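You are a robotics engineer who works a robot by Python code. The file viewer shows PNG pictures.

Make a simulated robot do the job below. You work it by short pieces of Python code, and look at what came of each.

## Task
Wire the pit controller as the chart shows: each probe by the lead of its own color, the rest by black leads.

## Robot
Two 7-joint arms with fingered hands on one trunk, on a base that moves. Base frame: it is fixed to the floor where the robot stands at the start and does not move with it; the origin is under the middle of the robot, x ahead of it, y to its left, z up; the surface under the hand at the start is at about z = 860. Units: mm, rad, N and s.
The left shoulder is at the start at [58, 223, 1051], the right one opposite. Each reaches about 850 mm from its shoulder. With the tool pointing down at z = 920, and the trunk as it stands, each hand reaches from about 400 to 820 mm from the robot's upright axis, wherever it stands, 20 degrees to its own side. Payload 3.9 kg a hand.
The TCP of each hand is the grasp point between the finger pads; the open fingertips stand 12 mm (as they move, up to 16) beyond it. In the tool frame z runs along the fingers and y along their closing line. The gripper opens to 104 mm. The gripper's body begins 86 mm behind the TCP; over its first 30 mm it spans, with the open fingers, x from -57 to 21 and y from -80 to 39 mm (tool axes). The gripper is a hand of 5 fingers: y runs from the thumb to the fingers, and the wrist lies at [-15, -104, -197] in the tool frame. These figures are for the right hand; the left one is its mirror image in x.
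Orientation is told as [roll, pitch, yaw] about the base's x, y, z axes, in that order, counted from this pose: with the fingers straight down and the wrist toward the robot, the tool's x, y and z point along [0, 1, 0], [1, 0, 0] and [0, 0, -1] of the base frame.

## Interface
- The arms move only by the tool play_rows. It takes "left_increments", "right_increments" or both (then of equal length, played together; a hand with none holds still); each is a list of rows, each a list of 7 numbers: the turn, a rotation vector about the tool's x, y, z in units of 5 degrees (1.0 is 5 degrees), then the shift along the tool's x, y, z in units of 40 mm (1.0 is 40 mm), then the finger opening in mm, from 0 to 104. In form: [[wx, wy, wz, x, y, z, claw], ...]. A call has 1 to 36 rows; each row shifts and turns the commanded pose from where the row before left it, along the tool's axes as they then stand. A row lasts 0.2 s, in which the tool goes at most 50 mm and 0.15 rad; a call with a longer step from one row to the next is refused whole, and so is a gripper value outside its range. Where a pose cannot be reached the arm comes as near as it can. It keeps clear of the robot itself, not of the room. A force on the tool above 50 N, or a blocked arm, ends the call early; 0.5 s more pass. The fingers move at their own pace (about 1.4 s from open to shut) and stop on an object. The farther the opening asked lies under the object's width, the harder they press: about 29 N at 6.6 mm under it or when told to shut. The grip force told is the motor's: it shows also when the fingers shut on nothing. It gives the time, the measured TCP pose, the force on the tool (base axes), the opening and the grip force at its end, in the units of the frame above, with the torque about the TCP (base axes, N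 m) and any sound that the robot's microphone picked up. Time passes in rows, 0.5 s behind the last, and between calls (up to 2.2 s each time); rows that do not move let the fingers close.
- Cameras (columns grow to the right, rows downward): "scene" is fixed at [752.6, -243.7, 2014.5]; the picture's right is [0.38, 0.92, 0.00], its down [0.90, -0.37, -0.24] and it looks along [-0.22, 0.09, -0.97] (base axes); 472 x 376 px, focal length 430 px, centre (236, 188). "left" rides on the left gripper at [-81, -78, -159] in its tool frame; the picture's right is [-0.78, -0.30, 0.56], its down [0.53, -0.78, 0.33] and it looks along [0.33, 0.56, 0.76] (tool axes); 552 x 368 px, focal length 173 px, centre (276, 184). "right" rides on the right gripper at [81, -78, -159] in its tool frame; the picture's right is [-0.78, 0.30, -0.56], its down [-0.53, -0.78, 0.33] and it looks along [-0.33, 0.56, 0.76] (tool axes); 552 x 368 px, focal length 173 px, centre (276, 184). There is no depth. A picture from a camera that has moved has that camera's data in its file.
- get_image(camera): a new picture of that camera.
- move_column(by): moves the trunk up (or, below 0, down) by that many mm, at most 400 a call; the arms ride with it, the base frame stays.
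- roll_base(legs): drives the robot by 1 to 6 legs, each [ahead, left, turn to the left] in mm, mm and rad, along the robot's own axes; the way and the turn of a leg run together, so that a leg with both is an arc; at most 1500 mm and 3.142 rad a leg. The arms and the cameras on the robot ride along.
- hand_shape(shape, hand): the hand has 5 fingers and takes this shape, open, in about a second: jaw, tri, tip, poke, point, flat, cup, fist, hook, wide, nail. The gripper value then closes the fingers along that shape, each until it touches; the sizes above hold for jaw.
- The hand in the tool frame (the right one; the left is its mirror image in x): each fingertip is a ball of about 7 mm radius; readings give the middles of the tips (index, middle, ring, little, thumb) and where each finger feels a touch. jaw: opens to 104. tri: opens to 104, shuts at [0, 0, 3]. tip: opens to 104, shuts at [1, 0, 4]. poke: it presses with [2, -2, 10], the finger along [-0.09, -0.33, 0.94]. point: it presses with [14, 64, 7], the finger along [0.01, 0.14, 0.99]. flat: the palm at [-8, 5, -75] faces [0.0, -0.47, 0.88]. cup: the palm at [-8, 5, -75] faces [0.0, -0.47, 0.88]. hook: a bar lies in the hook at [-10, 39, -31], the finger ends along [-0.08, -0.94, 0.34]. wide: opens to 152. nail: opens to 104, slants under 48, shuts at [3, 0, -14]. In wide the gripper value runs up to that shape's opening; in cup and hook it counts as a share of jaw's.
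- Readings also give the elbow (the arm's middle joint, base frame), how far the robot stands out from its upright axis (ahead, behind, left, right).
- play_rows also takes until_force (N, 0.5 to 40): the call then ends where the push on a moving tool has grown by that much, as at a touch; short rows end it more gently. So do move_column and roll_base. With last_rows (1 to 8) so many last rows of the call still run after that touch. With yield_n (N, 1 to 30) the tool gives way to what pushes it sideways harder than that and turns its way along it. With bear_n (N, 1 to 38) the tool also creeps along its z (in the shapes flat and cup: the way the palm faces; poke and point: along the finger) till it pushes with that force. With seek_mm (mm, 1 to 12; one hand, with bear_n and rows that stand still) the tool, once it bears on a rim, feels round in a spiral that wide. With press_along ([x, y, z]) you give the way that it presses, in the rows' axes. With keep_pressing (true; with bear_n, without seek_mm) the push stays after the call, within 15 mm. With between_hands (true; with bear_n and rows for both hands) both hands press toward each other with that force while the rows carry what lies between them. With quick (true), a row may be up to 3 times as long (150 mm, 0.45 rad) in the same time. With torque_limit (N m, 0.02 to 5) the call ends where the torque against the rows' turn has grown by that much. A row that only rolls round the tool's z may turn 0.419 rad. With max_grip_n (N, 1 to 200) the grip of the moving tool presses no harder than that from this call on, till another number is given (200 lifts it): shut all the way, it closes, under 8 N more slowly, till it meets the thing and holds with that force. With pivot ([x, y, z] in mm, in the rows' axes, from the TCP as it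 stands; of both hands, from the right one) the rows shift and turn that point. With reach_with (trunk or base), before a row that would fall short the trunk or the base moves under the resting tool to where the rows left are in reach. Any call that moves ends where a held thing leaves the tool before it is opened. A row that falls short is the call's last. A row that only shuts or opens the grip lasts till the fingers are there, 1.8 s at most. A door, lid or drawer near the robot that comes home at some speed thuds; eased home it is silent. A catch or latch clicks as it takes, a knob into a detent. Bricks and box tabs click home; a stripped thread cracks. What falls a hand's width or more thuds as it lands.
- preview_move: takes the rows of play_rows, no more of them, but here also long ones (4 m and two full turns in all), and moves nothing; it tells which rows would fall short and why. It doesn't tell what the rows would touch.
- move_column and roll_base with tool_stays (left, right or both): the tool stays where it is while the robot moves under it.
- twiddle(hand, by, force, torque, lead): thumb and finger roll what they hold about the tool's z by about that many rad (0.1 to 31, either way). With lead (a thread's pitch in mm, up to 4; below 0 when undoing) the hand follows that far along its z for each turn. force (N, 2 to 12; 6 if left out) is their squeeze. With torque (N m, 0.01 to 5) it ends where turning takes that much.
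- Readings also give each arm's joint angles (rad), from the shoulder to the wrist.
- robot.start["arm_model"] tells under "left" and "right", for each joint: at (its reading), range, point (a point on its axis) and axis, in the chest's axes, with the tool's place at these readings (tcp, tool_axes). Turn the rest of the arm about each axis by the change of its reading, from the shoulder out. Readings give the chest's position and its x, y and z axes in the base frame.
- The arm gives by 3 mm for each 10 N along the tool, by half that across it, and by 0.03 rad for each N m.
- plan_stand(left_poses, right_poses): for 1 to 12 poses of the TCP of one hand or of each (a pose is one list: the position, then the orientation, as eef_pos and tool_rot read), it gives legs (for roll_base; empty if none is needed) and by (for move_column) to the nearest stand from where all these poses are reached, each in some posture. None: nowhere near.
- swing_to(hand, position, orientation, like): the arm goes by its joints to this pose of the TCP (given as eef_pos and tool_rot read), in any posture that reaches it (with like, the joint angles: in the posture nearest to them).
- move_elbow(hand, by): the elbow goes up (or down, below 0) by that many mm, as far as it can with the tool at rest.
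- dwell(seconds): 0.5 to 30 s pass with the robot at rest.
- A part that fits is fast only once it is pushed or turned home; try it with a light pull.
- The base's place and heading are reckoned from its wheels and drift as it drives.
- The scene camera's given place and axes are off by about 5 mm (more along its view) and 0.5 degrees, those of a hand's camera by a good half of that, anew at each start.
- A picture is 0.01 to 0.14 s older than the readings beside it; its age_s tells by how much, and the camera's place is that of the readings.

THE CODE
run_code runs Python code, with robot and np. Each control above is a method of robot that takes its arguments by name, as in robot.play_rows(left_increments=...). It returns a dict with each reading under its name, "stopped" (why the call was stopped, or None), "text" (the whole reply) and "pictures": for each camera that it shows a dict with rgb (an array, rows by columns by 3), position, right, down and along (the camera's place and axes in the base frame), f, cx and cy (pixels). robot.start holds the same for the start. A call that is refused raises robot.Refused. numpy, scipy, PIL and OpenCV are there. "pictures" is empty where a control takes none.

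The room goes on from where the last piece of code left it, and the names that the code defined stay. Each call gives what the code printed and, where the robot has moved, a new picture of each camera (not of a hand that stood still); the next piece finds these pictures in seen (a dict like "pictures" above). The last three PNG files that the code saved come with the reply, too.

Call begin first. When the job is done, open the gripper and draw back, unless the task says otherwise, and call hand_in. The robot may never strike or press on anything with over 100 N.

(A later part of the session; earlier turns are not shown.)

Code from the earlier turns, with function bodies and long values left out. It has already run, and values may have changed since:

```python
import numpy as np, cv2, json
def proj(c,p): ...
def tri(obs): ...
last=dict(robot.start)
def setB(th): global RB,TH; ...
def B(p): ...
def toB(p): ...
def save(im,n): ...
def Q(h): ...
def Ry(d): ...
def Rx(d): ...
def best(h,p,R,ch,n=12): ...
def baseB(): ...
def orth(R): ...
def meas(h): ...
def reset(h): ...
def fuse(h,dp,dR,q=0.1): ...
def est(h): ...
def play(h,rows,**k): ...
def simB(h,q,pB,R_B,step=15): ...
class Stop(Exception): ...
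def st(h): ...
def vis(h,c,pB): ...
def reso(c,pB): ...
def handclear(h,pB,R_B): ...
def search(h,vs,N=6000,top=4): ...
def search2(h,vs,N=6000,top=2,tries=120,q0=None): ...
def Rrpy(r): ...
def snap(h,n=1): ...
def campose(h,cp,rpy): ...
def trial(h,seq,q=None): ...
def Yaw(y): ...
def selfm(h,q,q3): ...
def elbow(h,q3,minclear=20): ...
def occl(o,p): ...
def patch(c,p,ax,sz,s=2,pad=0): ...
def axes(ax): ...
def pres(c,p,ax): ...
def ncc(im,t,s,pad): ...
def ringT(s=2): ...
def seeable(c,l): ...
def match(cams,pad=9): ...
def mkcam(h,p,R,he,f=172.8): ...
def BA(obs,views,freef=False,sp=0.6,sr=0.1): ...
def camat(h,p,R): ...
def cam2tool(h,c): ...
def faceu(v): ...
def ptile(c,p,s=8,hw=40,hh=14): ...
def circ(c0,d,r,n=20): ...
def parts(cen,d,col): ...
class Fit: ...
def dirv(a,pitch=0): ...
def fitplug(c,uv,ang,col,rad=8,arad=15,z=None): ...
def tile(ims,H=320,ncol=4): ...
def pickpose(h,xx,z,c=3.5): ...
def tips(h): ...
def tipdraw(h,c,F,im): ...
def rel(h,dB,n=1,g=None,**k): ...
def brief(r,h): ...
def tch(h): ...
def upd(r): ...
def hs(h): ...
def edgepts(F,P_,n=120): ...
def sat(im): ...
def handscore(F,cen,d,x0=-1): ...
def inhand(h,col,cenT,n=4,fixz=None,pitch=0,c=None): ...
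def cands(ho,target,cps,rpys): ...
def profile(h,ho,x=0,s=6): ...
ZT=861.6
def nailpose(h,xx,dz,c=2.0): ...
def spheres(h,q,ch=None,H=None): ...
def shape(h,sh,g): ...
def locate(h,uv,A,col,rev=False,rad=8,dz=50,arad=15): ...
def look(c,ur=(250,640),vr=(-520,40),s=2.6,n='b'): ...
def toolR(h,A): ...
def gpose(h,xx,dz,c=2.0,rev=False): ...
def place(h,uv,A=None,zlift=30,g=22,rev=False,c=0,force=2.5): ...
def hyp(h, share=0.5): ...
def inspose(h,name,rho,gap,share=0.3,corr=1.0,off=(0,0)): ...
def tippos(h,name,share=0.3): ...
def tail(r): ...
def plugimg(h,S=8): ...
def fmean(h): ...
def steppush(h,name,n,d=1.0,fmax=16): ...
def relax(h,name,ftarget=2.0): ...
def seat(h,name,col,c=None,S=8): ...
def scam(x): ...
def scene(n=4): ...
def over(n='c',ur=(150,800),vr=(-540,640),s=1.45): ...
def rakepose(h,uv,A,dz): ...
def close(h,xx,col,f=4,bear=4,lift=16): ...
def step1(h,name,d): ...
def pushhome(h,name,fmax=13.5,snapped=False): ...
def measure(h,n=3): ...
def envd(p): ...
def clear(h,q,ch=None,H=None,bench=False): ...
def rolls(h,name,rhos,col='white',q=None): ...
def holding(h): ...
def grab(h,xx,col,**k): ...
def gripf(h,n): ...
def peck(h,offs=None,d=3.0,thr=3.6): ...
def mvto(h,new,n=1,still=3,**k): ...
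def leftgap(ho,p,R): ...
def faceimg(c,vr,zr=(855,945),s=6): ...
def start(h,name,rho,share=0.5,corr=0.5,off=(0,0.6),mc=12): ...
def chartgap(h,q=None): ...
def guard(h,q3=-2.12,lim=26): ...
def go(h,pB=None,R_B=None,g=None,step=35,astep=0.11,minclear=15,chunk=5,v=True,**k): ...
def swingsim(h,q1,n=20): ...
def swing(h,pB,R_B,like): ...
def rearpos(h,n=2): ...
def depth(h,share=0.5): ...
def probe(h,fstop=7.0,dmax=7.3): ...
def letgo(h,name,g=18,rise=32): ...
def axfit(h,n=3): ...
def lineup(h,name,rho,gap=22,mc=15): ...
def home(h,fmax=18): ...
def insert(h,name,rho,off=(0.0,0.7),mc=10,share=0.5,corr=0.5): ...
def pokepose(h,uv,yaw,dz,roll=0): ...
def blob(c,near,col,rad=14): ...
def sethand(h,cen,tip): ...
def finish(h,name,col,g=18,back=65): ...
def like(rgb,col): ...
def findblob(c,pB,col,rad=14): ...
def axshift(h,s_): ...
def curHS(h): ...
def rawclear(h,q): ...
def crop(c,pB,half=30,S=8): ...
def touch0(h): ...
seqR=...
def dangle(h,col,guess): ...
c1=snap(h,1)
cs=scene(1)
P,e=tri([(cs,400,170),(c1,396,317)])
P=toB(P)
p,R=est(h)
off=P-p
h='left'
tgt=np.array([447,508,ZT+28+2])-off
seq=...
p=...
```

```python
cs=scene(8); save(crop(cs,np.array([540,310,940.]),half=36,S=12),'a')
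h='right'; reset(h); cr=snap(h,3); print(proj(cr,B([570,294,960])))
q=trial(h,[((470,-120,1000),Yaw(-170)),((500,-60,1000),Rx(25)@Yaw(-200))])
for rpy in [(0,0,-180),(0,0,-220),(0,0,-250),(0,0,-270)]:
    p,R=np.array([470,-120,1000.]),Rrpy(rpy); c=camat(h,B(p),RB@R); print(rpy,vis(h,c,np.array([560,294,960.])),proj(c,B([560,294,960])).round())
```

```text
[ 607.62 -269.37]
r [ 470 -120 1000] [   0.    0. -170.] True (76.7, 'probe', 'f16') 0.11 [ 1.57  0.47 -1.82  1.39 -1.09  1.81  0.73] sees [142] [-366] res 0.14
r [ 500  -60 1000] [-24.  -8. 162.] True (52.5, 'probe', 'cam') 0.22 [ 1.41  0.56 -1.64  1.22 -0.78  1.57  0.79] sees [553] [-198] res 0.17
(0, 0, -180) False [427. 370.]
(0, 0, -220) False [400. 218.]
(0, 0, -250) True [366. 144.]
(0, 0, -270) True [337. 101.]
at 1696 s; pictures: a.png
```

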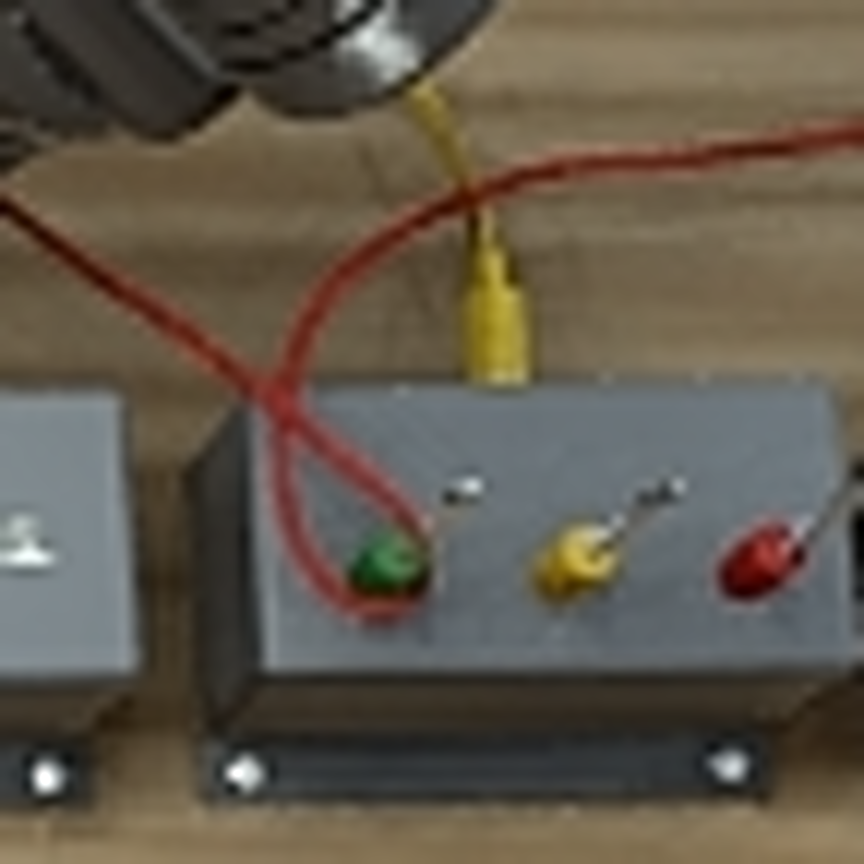

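```python
h='left'; ims=[]
for p,R_ in [((445,175,935),Yaw(230)),((440,225,985),Yaw(170)),((460,260,1070),Rx(-5)@Ry(-4)@Yaw(108)),((510,270,1160),Ry(-8)@Yaw(55)),((560,280,1220),Ry(-10)@Yaw(20))]:
    go(h,p,R_,step=18,chunk=6,v=False); print(holding(h),last['left_gripper_width'],toB(last['left_ft_force']).round(1)); assert holding(h)
    ims.append(crop(scene(2),np.array([520,330,930.]),half=50,S=4))
save(np.hstack(ims[1:]),'a')
```

```text
True 5.1 [-0.   0.3 -0.3]
True 5.0 [ 0.9 -0.1 -0.1]
True 5.0 [-0.1  0.6 -0.7]
True 5.2 [0.3 0.3 0.6]
True 5.2 [0.9 0.4 0. ]
at 1709 s; pictures: scene, left, a.png
```

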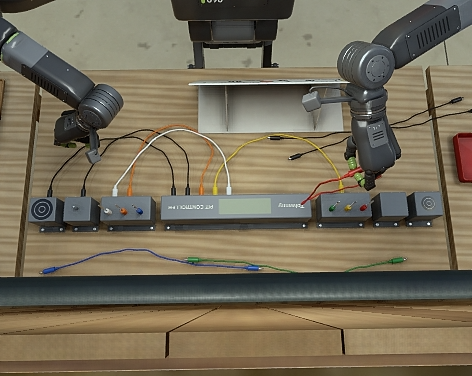

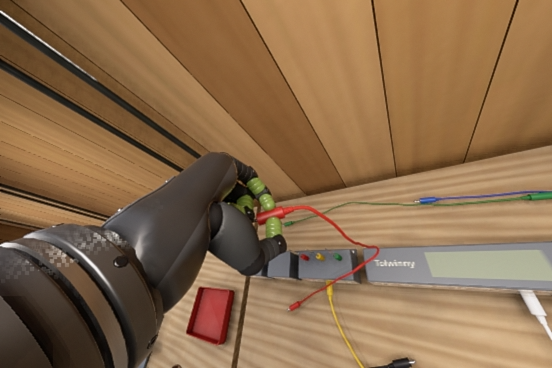

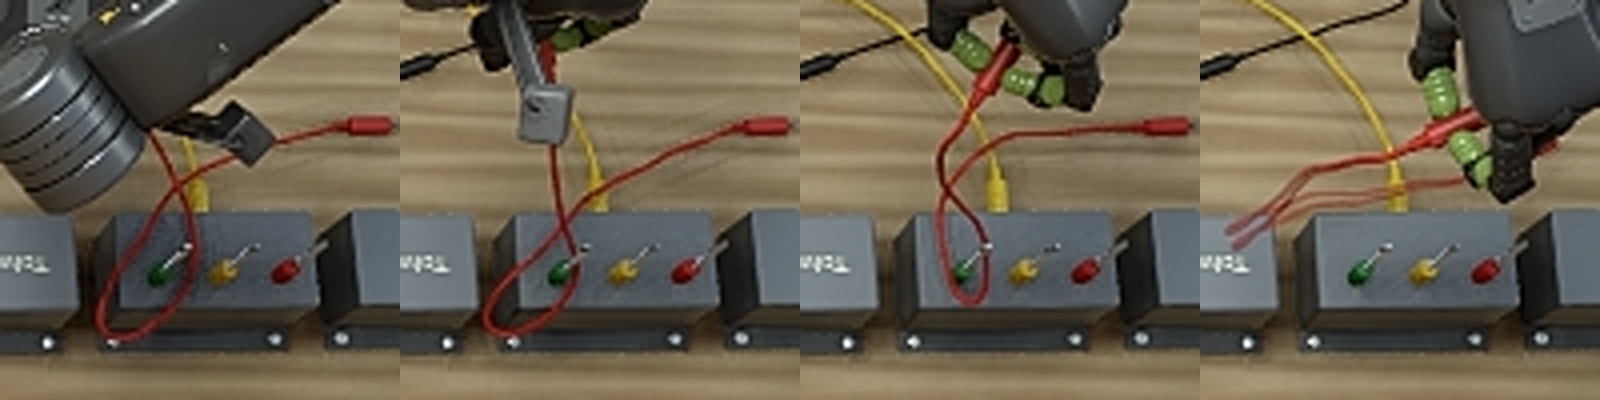

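```python
h='left'; ims=[]
seq=[((500,170,1230),Ry(-10)@Yaw(25)),((460,95,1170),Ry(-10)@Yaw(70)),((440,60,1060),Rx(-10)@Ry(-3)@Yaw(125)),((430,55,985),Rx(-8)@Yaw(175)),((435,80,940),Yaw(225)),gpose(h,np.r_[455,125,0],30,0,True)]
q=trial(h,seq)
for p,R_ in seq:
    go(h,p,R_,step=18,chunk=6,v=False); print(holding(h),last['left_gripper_width'],toB(last['left_ft_force']).round(1)); assert holding(h)
over(ur=(200,620),vr=(-100,660),s=1.5)
```

```text
l [ 500  170 1230] [-4. -9. 25.] True (179.4, 'chart', 'f14') 0.4 [ 2.31  0.54 -1.91  2.11 -1.78  1.54 -1.18] sees [374] [-82] res 0.12
l [ 460   95 1170] [-9. -3. 70.] True (115.3, 'chart', 'f13') 0.19 [ 2.17  0.09 -1.9   1.84 -1.4   1.82 -0.3 ] sees [553] [-119] res 0.07
l [ 440   60 1060] [  3.  10. 126.] True (56.9, 'chart', 'f9') 0.18 [ 1.87  0.07 -1.96  1.52 -1.01  1.67  0.34] sees [374] [-119] res 0.04
l [430  55 985] [  8.   1. 175.] True (56.8, 'chart', 'f9') 0.36 [ 1.67  0.15 -2.02  1.37 -0.76  1.43  0.85] sees [216] [-119] res 0.12
l [435  80 940] [   0.    0. -135.] True (78.0, 'dev', 'f14') 0.42 [ 1.66  0.35 -2.15  1.53 -0.68  0.94  1.47] sees [142] [-44] res 0.61
l [458. 125. 884.] [  0.   0. -90.] True (25.6, 'dev', 'f12') 0.17 [ 1.68  0.51 -2.39  1.72 -0.68  0.3   1.95] sees [216] [-459] res 0.99
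True 5.2 [ 0.7  0.2 -0.6]
True 5.2 [-0.7  0.2 -0.5]
True 5.2 [-0.7  0.1 -0.5]
True 5.2 [-0.3  0.7  0.2]
True 5.1 [ 0.5 -0.4 -0.2]
True 5.1 [-0.3 -0.1  0.8]
at 1727 s; pictures: scene, left, c.png
```

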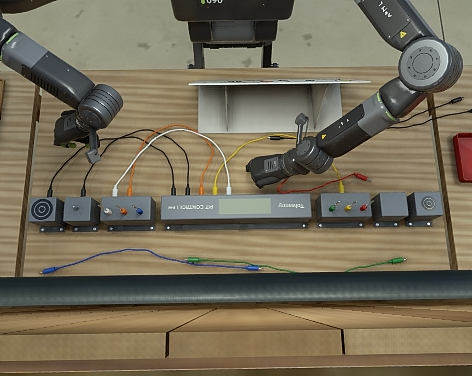

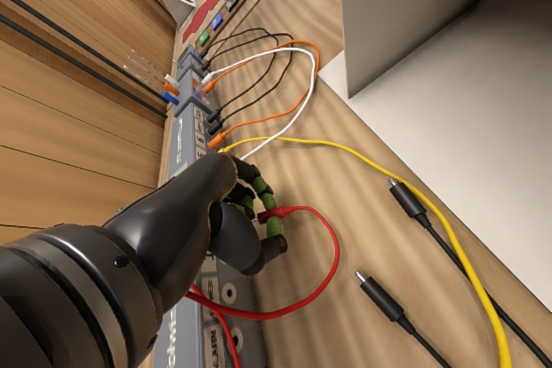

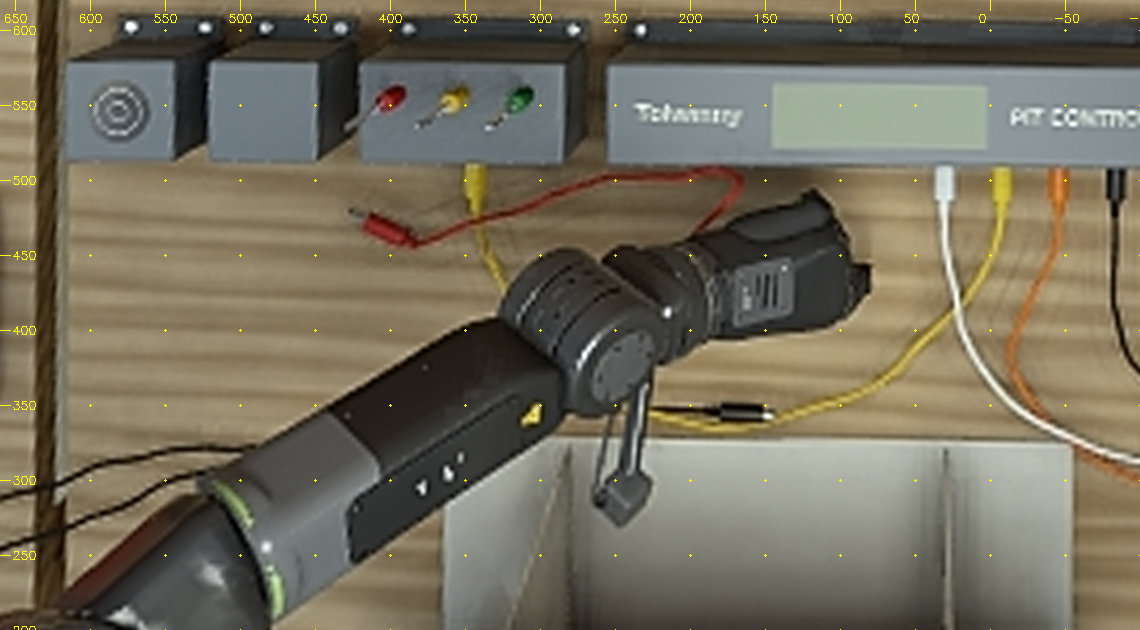

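```python
h='left'
seq=[gpose(h,np.r_[412,85,-5],25,0,True),gpose(h,np.r_[412,110,0],14,0,True),gpose(h,np.r_[462,128,8],10,0,True)]
q=trial(h,seq)
for p,R_ in seq: go(h,p,R_,step=12,v=False,minclear=12)
place(h,(462,128),8,rev=True,c=0,zlift=50)
go(h,(445,170,960),Yaw(200),v=False); go(h,(445,250,990),Yaw(130),v=False); go(h,(420,540,1020),Yaw(110))
over(ur=(200,620),vr=(-100,660),s=1.5)
```

```text
l [415.  85. 879.] [  0.   0. -95.] True (30.8, 'chart', 'cam') 0.11 [ 1.71  0.38 -2.46  1.81 -0.65  0.18  1.96] sees [142] [-459] res 0.98
l [415. 110. 868.] [  0.   0. -90.] True (28.5, 'chart', 'cam') 0.06 [ 1.71  0.44 -2.51  1.84 -0.66  0.11  1.97] sees [179] [-459] res 1.04
l [465. 128. 864.] [  0.   0. -82.] True (16.2, 'dev', 'f12') 0.08 [ 1.67  0.48 -2.46  1.71 -0.62  0.17  1.99] sees [216] [-459] res 1.09
l t=1733 [465.5 128.3 856.5] rpy [  0.1  -0.  -81.9] F [-0.2  0.9  1.1] w 5.1 gf 11.7 q [ 1.66  0.48 -2.46  1.7  -0.58  0.16  1.95] (16.4, 'dev', 'f9') stopped in row 5 (left hand): the force on the tool changed by as much as was asked; the commanded pose now lies on the row's line, as far along as the tool got
    tips [[-2.6, 17.1, -13.5], [-3.3, -18.6, -15.3]] touch None mean None {}
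l t=1749 [ 421.1  539.  1019.5] rpy [  0.1   0.  110.2] F [-0.2  0.8  0. ] w 21.8 gf 0.0 q [ 2.04  1.23 -2.31  1.88 -1.88  1.78 -0.6 ] (109.8, 'chart', 'wrist')
at 1749 s; pictures: scene, left, c.png
```

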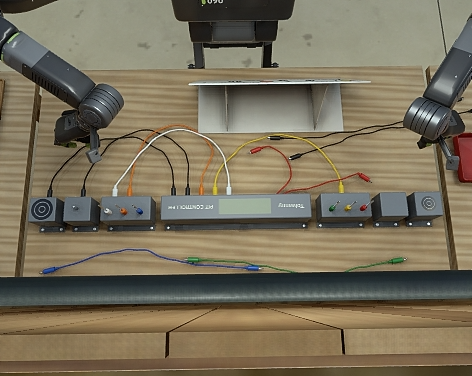

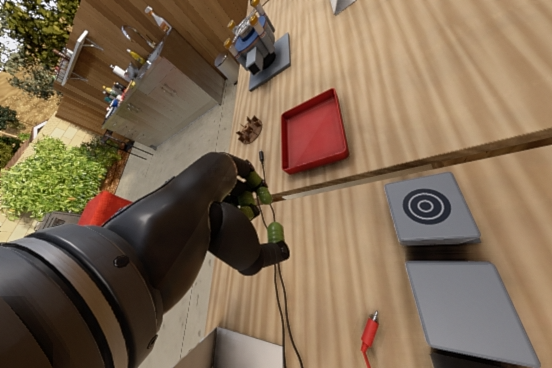

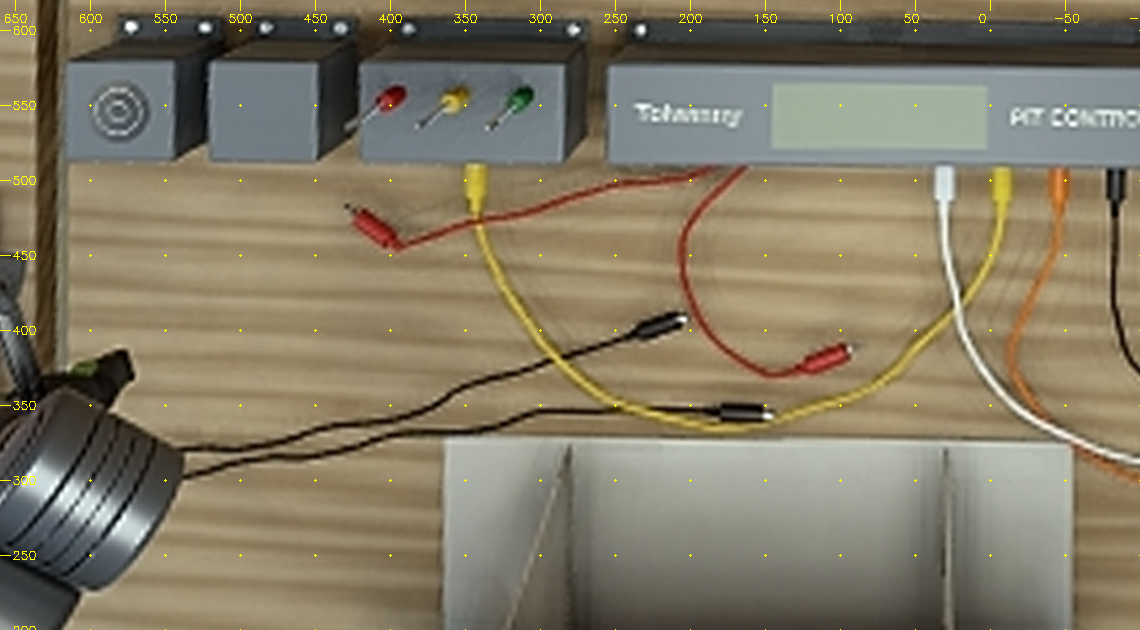

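```python
h='right'; reset(h)
go(h,(420,-80,985),Yaw(-160),g=22,v=False)
xr,im1=locate(h,(382,110),-68,'red',rad=10,arad=15); save(im1,'a')
grab(h,xr,'red',c=1,mc=7); gripf(h,12); assert holding(h)
for p,R in [((400,100,925),Yaw(-165)),((410,-40,1000),Yaw(-165)),((380,-200,1010),Yaw(-175)),((320,-330,990),Yaw(-185))]:
    go(h,p,R,step=20,v=False); print(toB(last['right_ft_force']).round(1),holding(h),Q(h))
over(ur=(200,620),vr=(-450,500),s=1.4)
```

```text
plug [381.3 109.5 -69.1] score 0.73
   (elbow up 59)
r t=1761 [380.  113.  853.2] rpy [  -0.     0.1 -158.9] F [-0.3 -0.3  0.5] w 22.2 gf 0.1 q [ 1.22 -0.15 -1.85  1.06 -1.28  1.62  0.85] (18.4, 'chart', 'upper') stopped in row 6 (right hand): the force on the tool changed by as much as was asked; the commanded pose now lies on the row's line, as far along as the tool got
    tips [[2.4, 17.5, -13.9], [2.7, -19.7, -14.3]] touch [[6.1, 13.9, -6.2], None, None, None, None] mean None {}
    tips [[4.1, 10.1, -13.0], [2.5, -13.7, -15.0]] touch [[4.3, 5.7, -13.2], None, None, None, [2.8, -6.8, -13.1]] mean [-0.8 -0.1  2.4] {}
r t=1764 [380.5 113.4 867.6] rpy [  -0.     0.  -158.9] F [ 0.2 -0.2 -0.9] w 7.2 gf 5.3 q [ 1.22 -0.13 -1.8   1.1  -1.31  1.66  0.88] (21.6, 'chart', 'upper') 
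    tips [[4.1, 10.1, -13.0], [2.5, -13.7, -15.0]] touch [[3.1, 5.3, -13.8], None, None, None, [3.3, -6.7, -15.1]] mean None {}
   (elbow up 53)
[-0.3  0.3  0.1] True [ 1.37 -0.05 -1.8   1.19 -1.14  1.66  0.97]
[-0.4 -0.3 -0.2] True [ 1.53  0.38 -1.75  1.6  -1.09  1.75  0.96]
[-0.3  0.4 -0.4] True [ 1.55  0.87 -1.77  1.85 -1.15  1.78  0.9 ]
[0.6 0.2 0.1] True [ 1.53  1.3  -1.82  1.93 -1.26  1.8   0.72]
at 1776 s; pictures: scene, right, a.png, c.png
```

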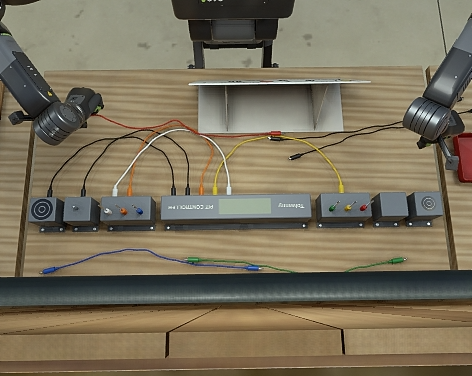

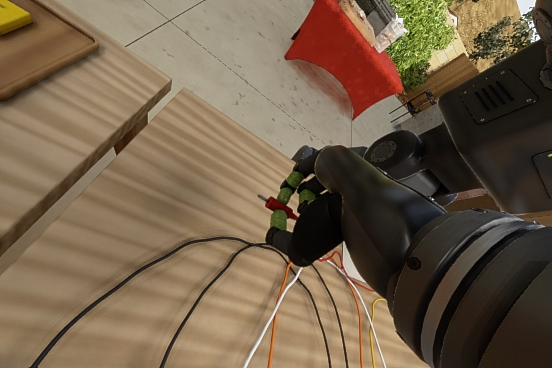

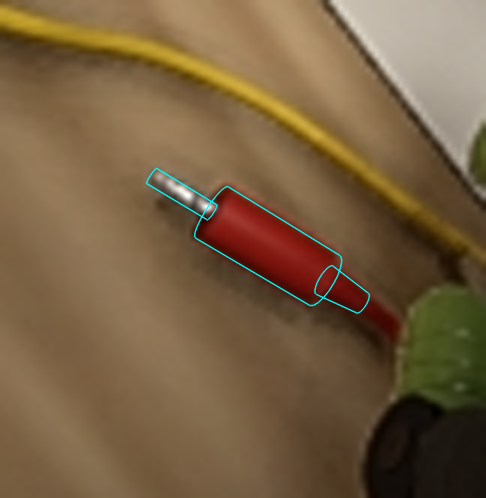

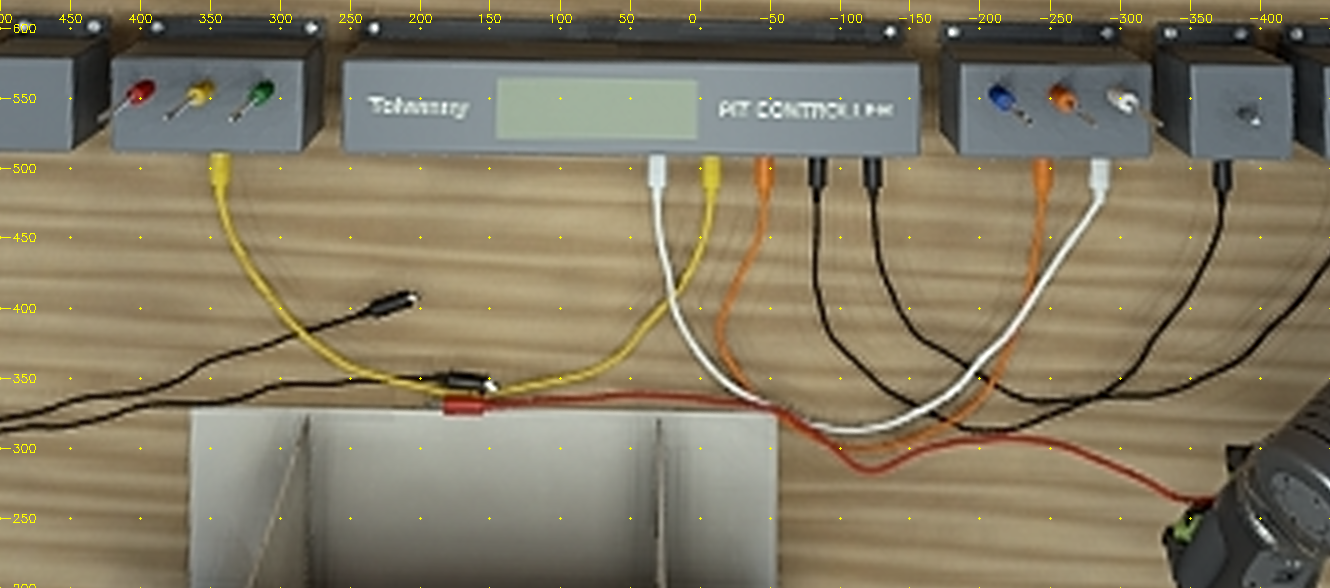

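```python
h='right'
seq=[((400,-250,1040),Yaw(-125)),((450,-170,1150),Ry(-5)@Yaw(-60)),((475,-60,1270),Ry(-12)@Yaw(-25)),((480,70,1400),Ry(-18)@Yaw(-10)),((465,180,1470),Ry(-25)@Yaw(-5))]
q=trial(h,seq)
for p,R in seq:
    go(h,p,R,step=16,v=False,chunk=10); print(toB(last['right_ft_force']).round(1),holding(h),last['right_gripper_width']); assert holding(h)
upd(robot.dwell(seconds=5))
```

```text
r [ 400 -250 1040] [   0.    0. -125.] True (141.0, 'probe', 'f14') 0.0 [ 1.69  0.88 -1.85  1.99 -1.48  2.01  0.15] sees [-198] [-459] res 0.07
r [ 450 -170 1150] [  4.  -2. -60.] True (124.5, 'chart', 'f21') 0.0 [ 2.    0.76 -1.82  2.24 -1.78  1.92 -0.71] sees [67] [-366] res 0.12
r [ 475  -60 1270] [  5. -11. -25.] True (140.3, 'chart', 'f15') 0.09 [ 2.18  0.57 -1.62  2.13 -1.8   1.78 -1.22] sees [216] [-280] res 0.14
r [ 480   70 1400] [  3. -18. -11.] True (198.9, 'chart', 'f14') 0.23 [ 2.34  0.23 -1.48  1.71 -1.75  1.74 -1.53] sees [374] [-459] res 0.13
r [ 465  180 1470] [  2. -25.  -6.] True (237.4, 'chart', 'upper') 0.26 [ 2.46 -0.09 -1.44  1.33 -1.79  1.72 -1.67] sees [461] [-459] res 0.16
[-0.5 -0.4 -0.2] True 5.6
[ 0.2 -0.2 -0.2] True 5.6
[ 0.6 -0.1 -0.6] True 5.6
[-0.3  0.7  0. ] True 5.6
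[ 0.9 -0.1  0.1] True 5.6
at 1800 s; pictures: scene, right
```

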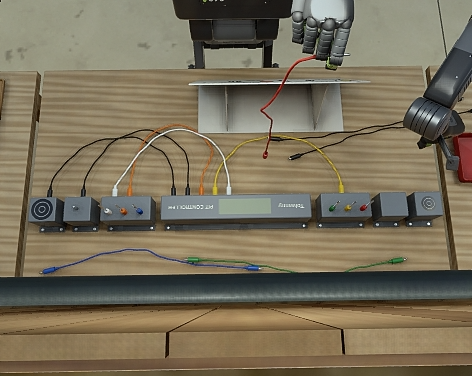

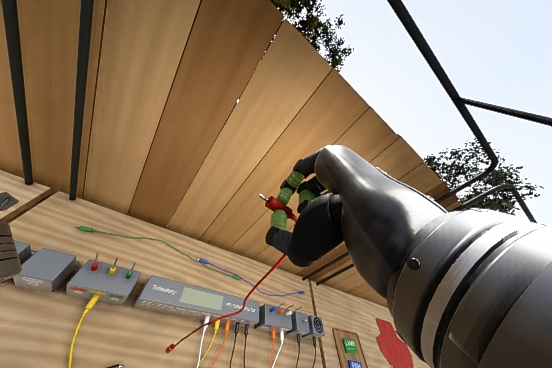

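```python
reset('right'); st('right'); hs('right'); reset('left'); st('left')
c=scene(2); save(cv2.resize(c['rgb'],None,fx=2.5,fy=2.5,interpolation=cv2.INTER_CUBIC),'a')
cr=snap('right',2); save(cv2.resize(cr['rgb'],None,fx=2,fy=2,interpolation=cv2.INTER_CUBIC),'b')
over('c')
```

```text
r t=1800 [ 465.3  179.8 1468.9] rpy [  2.2 -25.   -5.4] F [-0.  -0.5 -1.2] w 5.6 gf 12.2 q [ 2.57 -0.07 -1.56  1.36 -1.66  1.61 -1.64] (240.6, 'chart', 'upper') 
    tips [[4.2, 8.3, -13.4], [2.3, -11.8, -14.7]] touch [[4.3, 4.9, -14.4], None, None, None, [3.9, -7.0, -14.8]] mean [ 0.1  0.  -0.2] {}
l t=1800 [ 422.8  539.8 1019. ] rpy [  0.1   0.1 110.4] F [ 0.4 -0.1 -0.1] w 21.8 gf 0.2 q [ 2.02  1.22 -2.31  1.88 -1.89  1.76 -0.59] (108.9, 'chart', 'wrist')
at 1804 s; pictures: a.png, b.png, c.png
```

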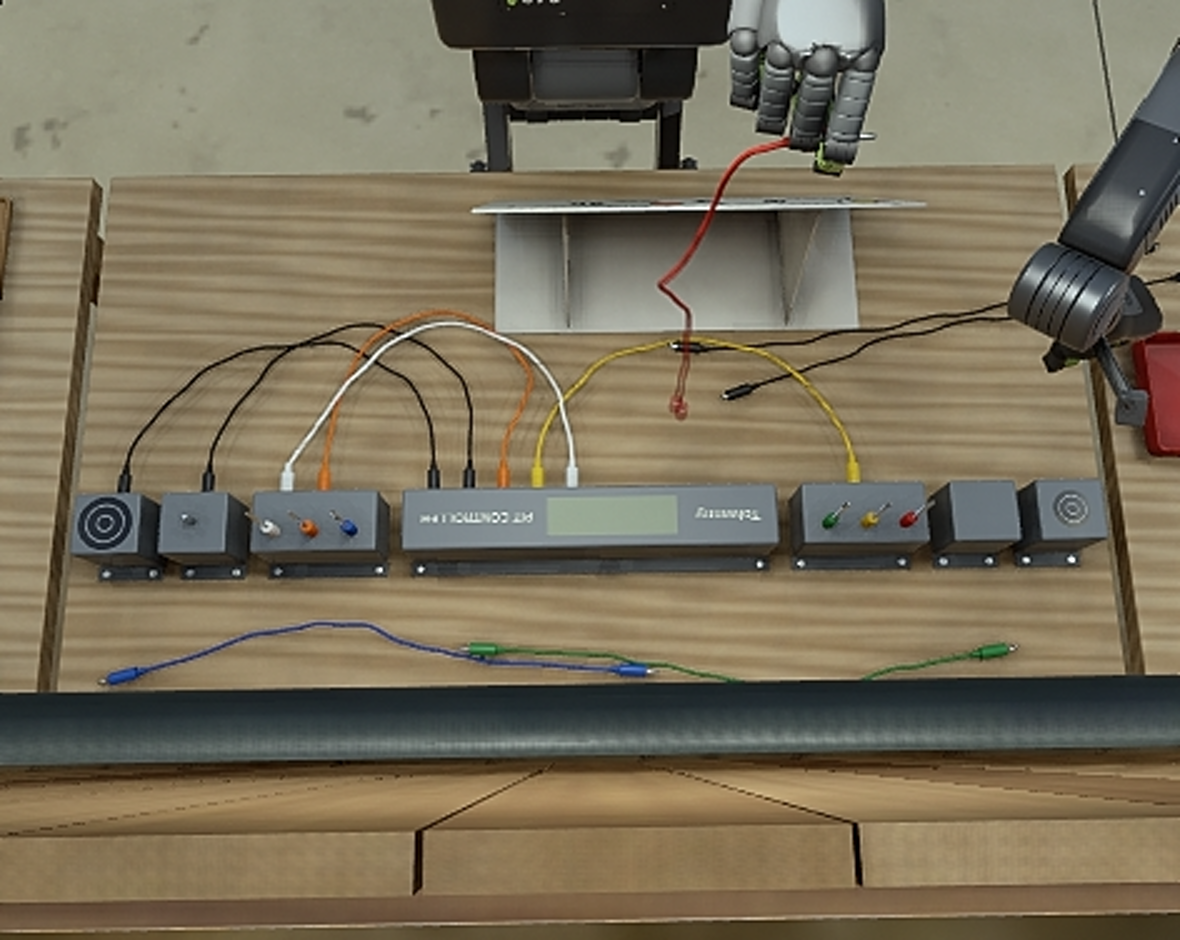

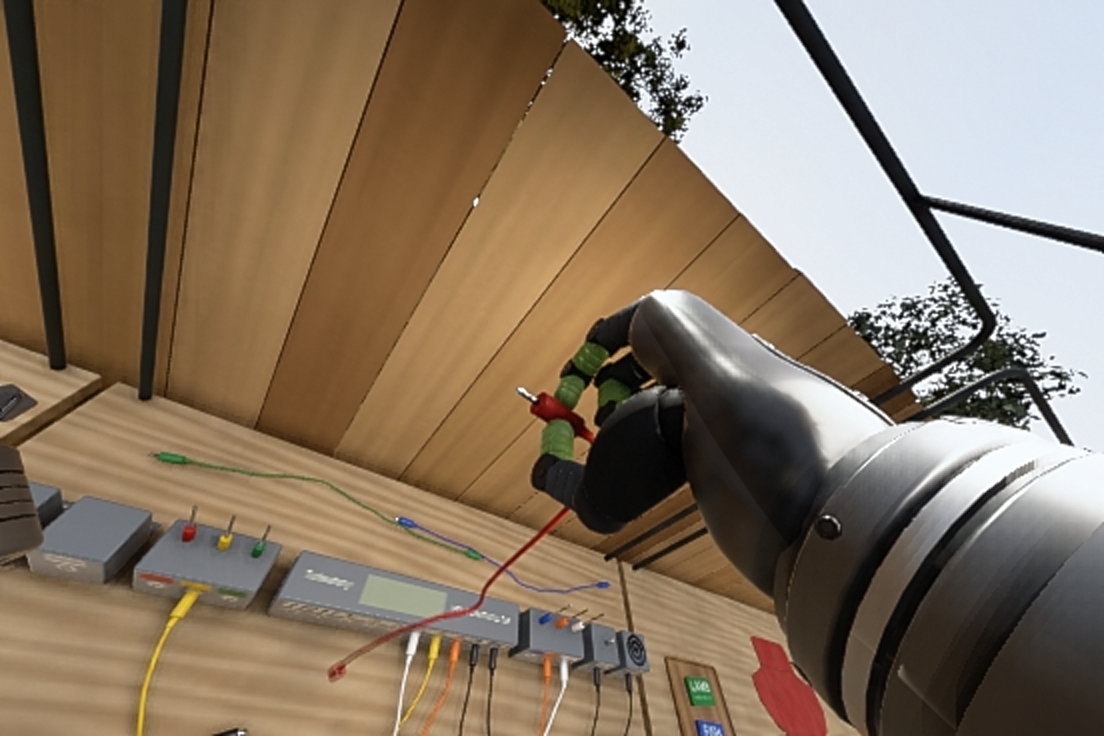

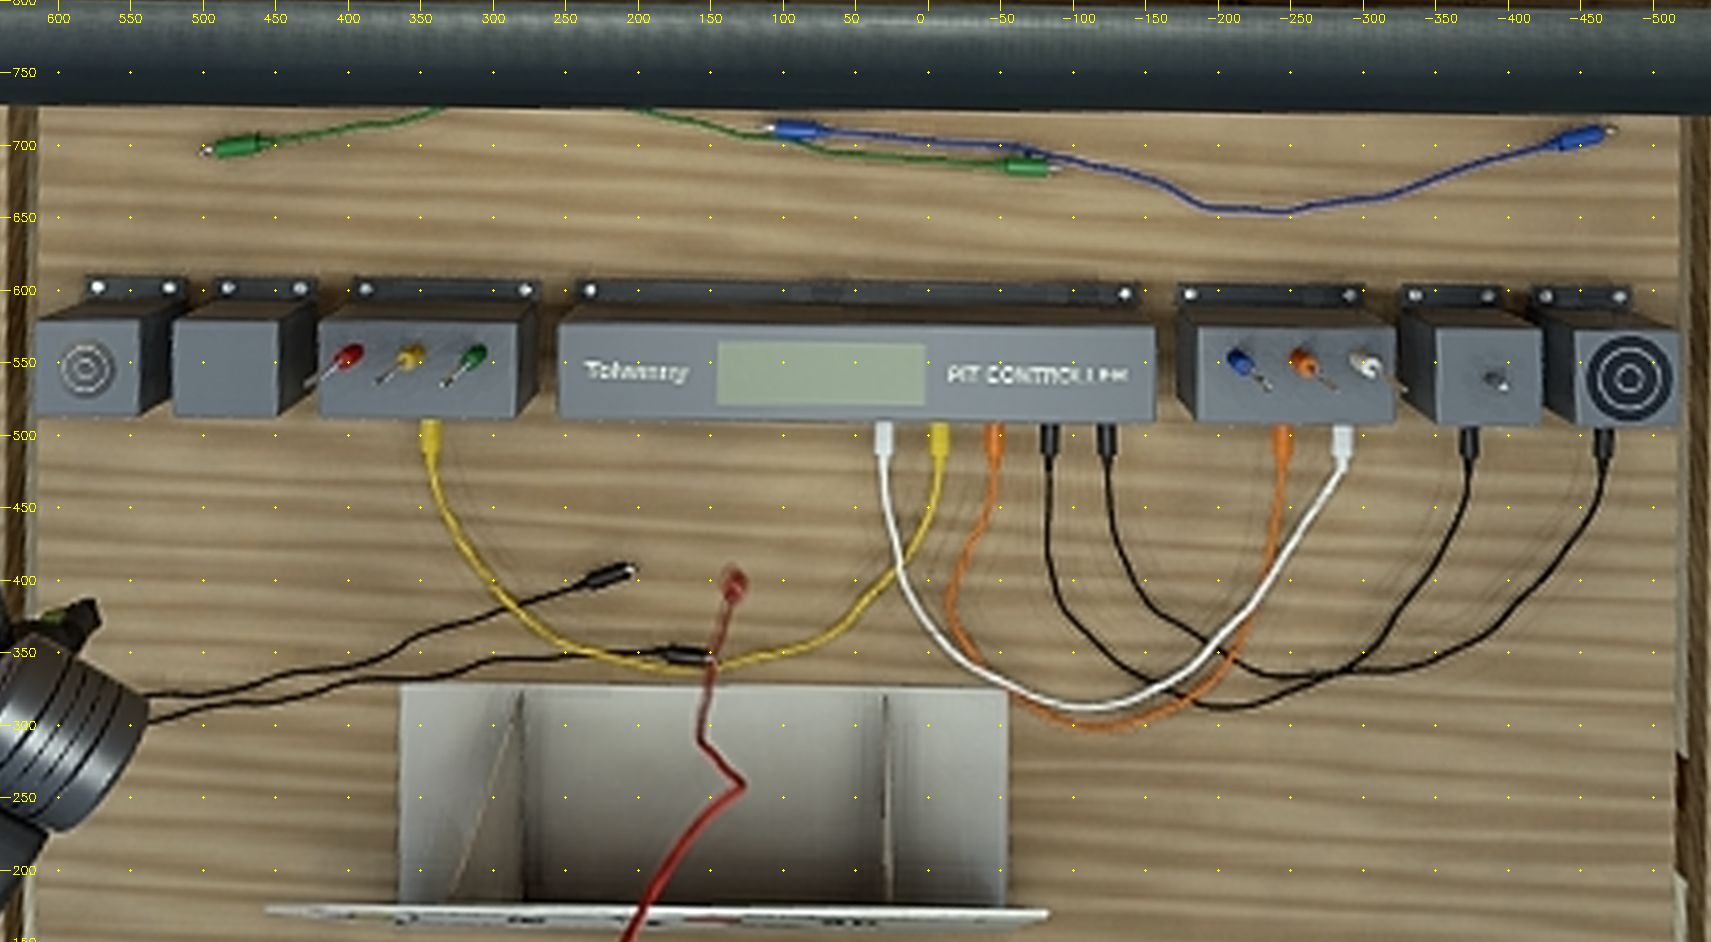

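```python
h='right'
P=[]
for i in range(4):
    c=scene(1); cr=snap(h)
    x1=findblob(c,[430,125,960],'red',rad=12); x2=(168,338)
    m=proj(cr,B([430,125,960])); 
    x2=findblob(cr,[430,125,960],'red',rad=12)
    p,e=tri([(c,*x1),(cr,*x2)]); P.append(toB(p)); print(np.round(x1,1),np.round(x2,1),np.round(m,1),toB(p).round(0),np.round(e,1))
save(np.hstack([crop(c,[430,125,960],30,8),cv2.resize(crop(cr,[430,125,960],30,8),(480,480))]),'a')
```

```text
[270.5 159.5] [170.5 338.5] [169.9 350. ] [447. 138. 983.] [0.7 0.7]
[269.5 159.5] [171.5 340.5] [169.9 350. ] [445. 135. 980.] [2.1 2.1]
[268.5 157.5] [172.5 341.5] [169.9 350. ] [442. 133. 986.] [1.4 1.4]
[267.5 156.5] [171.5 342.5] [169.9 350. ] [439. 132. 983.] [0.5 0.5]
at 1806 s; pictures: a.png
```

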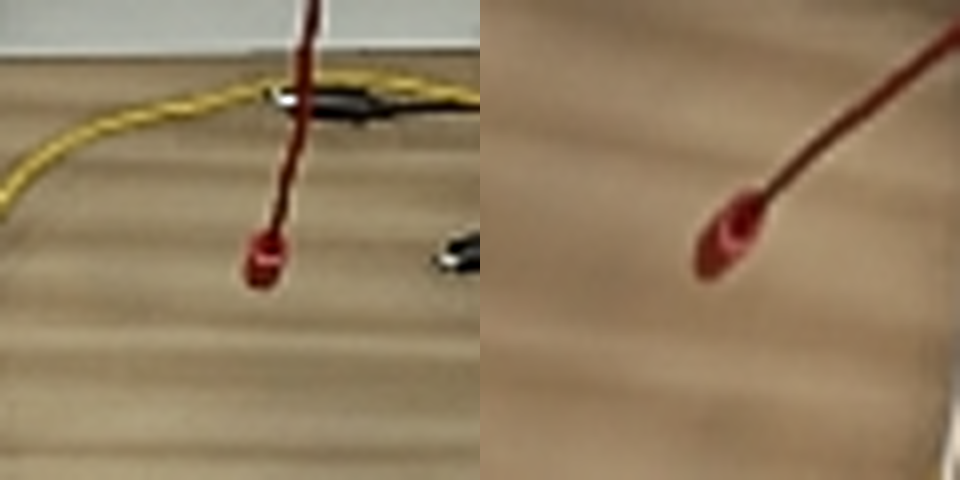

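```python
reset(h); p0,R0=est(h)
p1=p0+[10,22,-88]
q=trial(h,[(p1,R0),(p1+[0,-70,-35],R0),(p1+[0,-190,-110],Ry(-15)@Yaw(-10)),([455,-200,1150],Yaw(-35)),([430,-270,1020],Yaw(-60))])
go(h,p0+[10,22,-50],R0,step=15); upd(robot.dwell(seconds=1))
go(h,p1,R0,step=10)
c=scene(1); cr=snap(h); 
x1=findblob(c,[451,154,895],'red',rad=9); x2=findblob(cr,[451,154,895],'red',rad=9); p,e=tri([(c,*x1),(cr,*x2)]); print(toB(p).round(),e)
save(np.hstack([crop(c,[451,154,895],30,8),cv2.resize(crop(cr,[451,154,895],30,8),(480,480))]),'a')
```

```text
r [ 475.  202. 1381.] [0. 0. 0.] True (236.0, 'chart', 'upper') 0.28 [ 2.47 -0.13 -1.65  1.5  -1.74  1.55 -1.43] sees [461] [-459] res 0.19
r [ 475.  132. 1346.] [0. 0. 0.] True (236.5, 'chart', 'upper') 0.33 [ 2.45  0.08 -1.7   1.81 -1.8   1.53 -1.32] sees [374] [-459] res 0.20
r [ 475.   12. 1271.] [  3. -15. -10.] True (161.1, 'chart', 'f21') 0.21 [ 2.43  0.21 -1.96  2.3  -2.11  1.72 -0.79] sees [179] [-459] res 0.37
r [ 455 -200 1150] [  0.   0. -35.] True (98.1, 'chart', 'wrist') 0.02 [ 2.32  0.65 -2.34  2.49 -2.17  1.74 -0.69] sees [-44] [-366] res 0.30
r [ 430 -270 1020] [  0.   0. -60.] True (16.6, 'chart', 'wrist') 0.03 [ 1.92  0.6  -2.49  2.3  -2.19  1.89 -0.25] sees [-198] [-459] res 0.35
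r t=1808 [ 475.3  203.  1418.7] rpy [  0.9 -12.6  -2.4] F [-0.4 -0.1  0.4] w 5.7 gf 12.2 q [ 2.51 -0.13 -1.61  1.41 -1.71  1.57 -1.53] (237.2, 'chart', 'upper') 
r t=1810 [ 467.3  201.5 1381.6] rpy [-0.  -0.1 -0.1] F [ 0.6  0.1 -0.9] w 5.6 gf 11.9 q [ 2.42 -0.12 -1.57  1.37 -1.59  1.58 -1.61] (232.7, 'chart', 'upper') 
Traceback (most recent call last):
  File "code206", line 5, in <module>
    go(h,p1,R0,step=10)
    ~~^^^^^^^^^^^^^^^^^
  File "code125", line 27, in go
    if np.linalg.norm(EST[h]['inn'])>6: st(h); raise Stop('off by %s'%EST[h]['inn'])
                                               ^^^^^^^^^^^^^^^^^^^^^^^^^^^^^^^^^^^^^
Stop: off by [-7.51  2.59  0.68]
at 1810 s; pictures: scene, right
```

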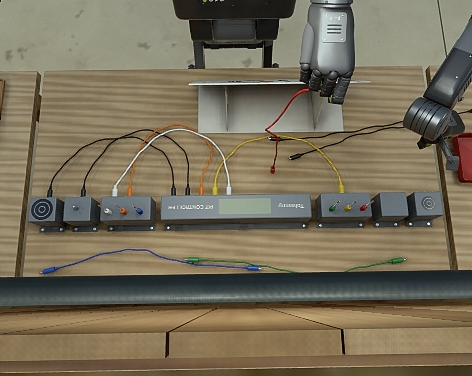

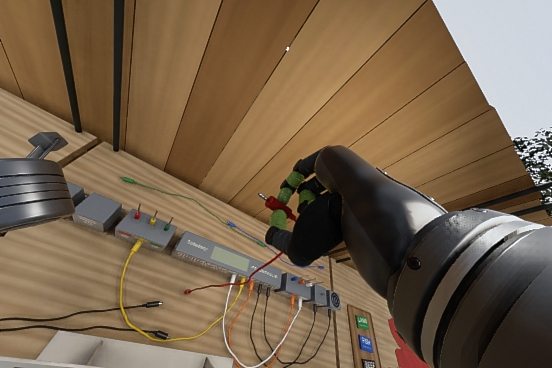

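```python
import types, builtins
G=globals(); used={}
def names(co):
    s=set(co.co_names)
    for k in co.co_consts:
        if isinstance(k,types.CodeType): s|=names(k)
    return s
import dis
def gl(co):
    s={i.argval for i in dis.get_instructions(co) if i.opname in('LOAD_GLOBAL',)}
    for k in co.co_consts:
        if isinstance(k,types.CodeType): s|=gl(k)
    return s
for k,f in list(G.items()):
    if isinstance(f,types.FunctionType) and f.__globals__ is G:
        for n in gl(f.__code__):
            if n in G and not isinstance(G[n],(types.FunctionType,types.ModuleType,type)): used.setdefault(n,[]).append(k)
print({k:v[:4] for k,v in used.items()})
print(R0)
```

```text
{'R0': ['rpy2R', 'R2rpy', 'search', 'search2'], 'last': ['upd', 'pose', 'status', 'chest'], 'TH': ['setB', 'baseB'], 'RB': ['B', 'toB', 'status', 'est'], 'GRIP': ['grip', 'mv', 'play', 'go'], 'robot': ['grip', 'pic', 'mv', 'play'], 'MD': ['fk', 'ik', 'margin'], 'DONE': ['envd', 'letgo'], 'SOCK': ['envd', 'inspose', 'tippos', 'seat'], 'FKO': ['clear', 'chartgap'], 'rs': ['sols', 'search', 'search2'], 'HS': ['armclear', 'handclear'], 'HE': ['camat', 'hyp', 'measure'], 'OFF': ['baseB'], 'CAM0': ['cam2tool', 'mkcam', 'hyp', 'measure'], 'EST': ['reset', 'fuse', 'est', 'play'], 'LOG': ['fuse', 'f'], 'MASK': ['vis'], 'CAM': ['search', 'search2', 'campose'], 'SV': ['trial'], 'LM': ['match', 'BA'], 'YH': ['like'], 'ZP': ['fitplug', 'close', '_grab'], 'SG': ['toolR', 'inhand', 'gpose', 'hyp'], 'LEAN': ['toolR'], 'HELD': ['inhand', 'place', 'grab', 'hyp'], 'ZT': ['nailpose', 'gpose', '_envd', 'pokepose'], 'HS_NAIL': ['curHS'], 'HS_POKE': ['curHS'], 'HS_TIP': ['curHS'], 'PIN': ['gpose', 'close', '_grab'], 'NRM': ['inspose', 'steppush', 'seat', 'step1'], 'S1': ['scam'], 'SC': ['scene'], 'INS': ['insert',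 'letgo', 'peck', 'home'], 'PROBES': ['_envd'], 'CHL': ['_envd'], 'CHd': ['_envd'], 'CHn': ['_envd'], 'CH0': ['_envd'], 'PU': ['_envd'], 'PZ': ['_envd'], 'DEV': ['_envd'], 'TIPC': ['pokepose']}
[[ 0.08  0.9   0.42]
 [ 1.   -0.08 -0.  ]
 [ 0.04  0.42 -0.91]]
at 1810 s; pictures: none, as the robot has not moved
```

```python
R0=np.array([[0,1,0],[1,0,0],[0,0,-1.]])
reset(h); st(h); hs(h); p_,R_,c_,p1_,p2_=meas(h); print(p1_-p2_)
c=scene(1); cr=snap(h); 
x1=findblob(c,[451,154,895],'red',rad=9); x2=findblob(cr,[451,154,895],'red',rad=9); p,e=tri([(c,*x1),(cr,*x2)]); print(toB(p).round(),e)
save(np.hstack([crop(c,[451,154,895],30,8),cv2.resize(crop(cr,[451,154,895],30,8),(480,480))]),'a')
```

```text
r t=1810 [ 467.5  201.3 1381.5] rpy [  0.8 -12.6  -2.6] F [ 0.6  0.1 -0.9] w 5.6 gf 11.9 q [ 2.42 -0.12 -1.57  1.37 -1.59  1.58 -1.61] (232.7, 'chart', 'upper') 
    tips [[4.0, 9.9, -12.7], [4.2, -12.2, -14.9]] touch [[5.0, 5.7, -13.7], None, None, None, [4.0, -7.9, -14.6]] mean None {}
[-0.56 -1.03  0.05]
[446. 156. 900.] [0.06015395831835538, 0.060153958318373786]
at 1811 s; pictures: a.png
```

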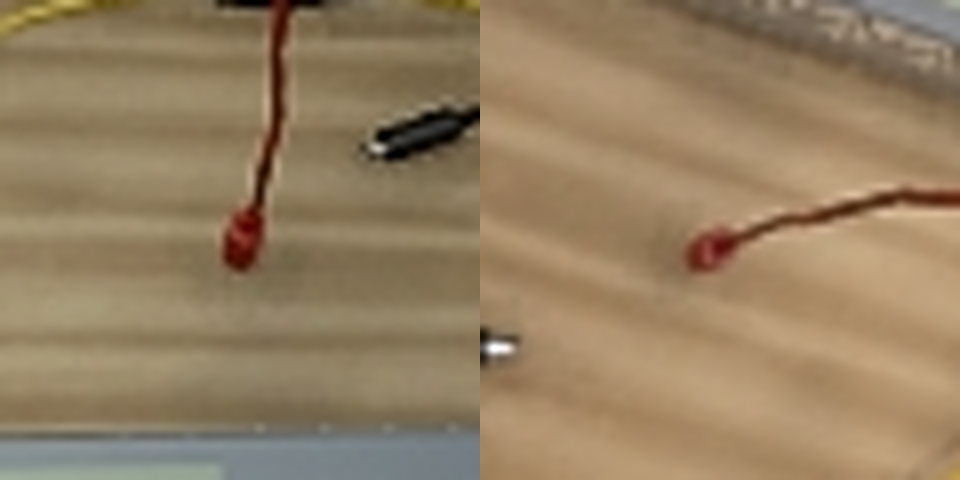

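```python
pa,Ra=est(h)
go(h,pa+[4,0,-10],Ra,step=8,v=False)
go(h,pa+[4,-70,-42],Ra,step=14,v=False)
c=scene(1); im1=crop(c,[451,140,875],40,6)
go(h,pa+[4,-190,-118],Ry(-6)@Yaw(-10),step=20)
c=scene(1); im2=crop(c,[451,140,875],40,6)
save(np.hstack([im1,im2]),'a'); over('c')
```

```text
r t=1817 [ 471.8   10.8 1263.2] rpy [ 1.  -5.9 -9.9] F [0.2 0.2 0.7] w 5.6 gf 11.7 q [ 2.3   0.42 -1.75  2.03 -1.66  1.51 -1.4 ] (180.4, 'chart', 'f14')
at 1818 s; pictures: scene, right, a.png, c.png
```

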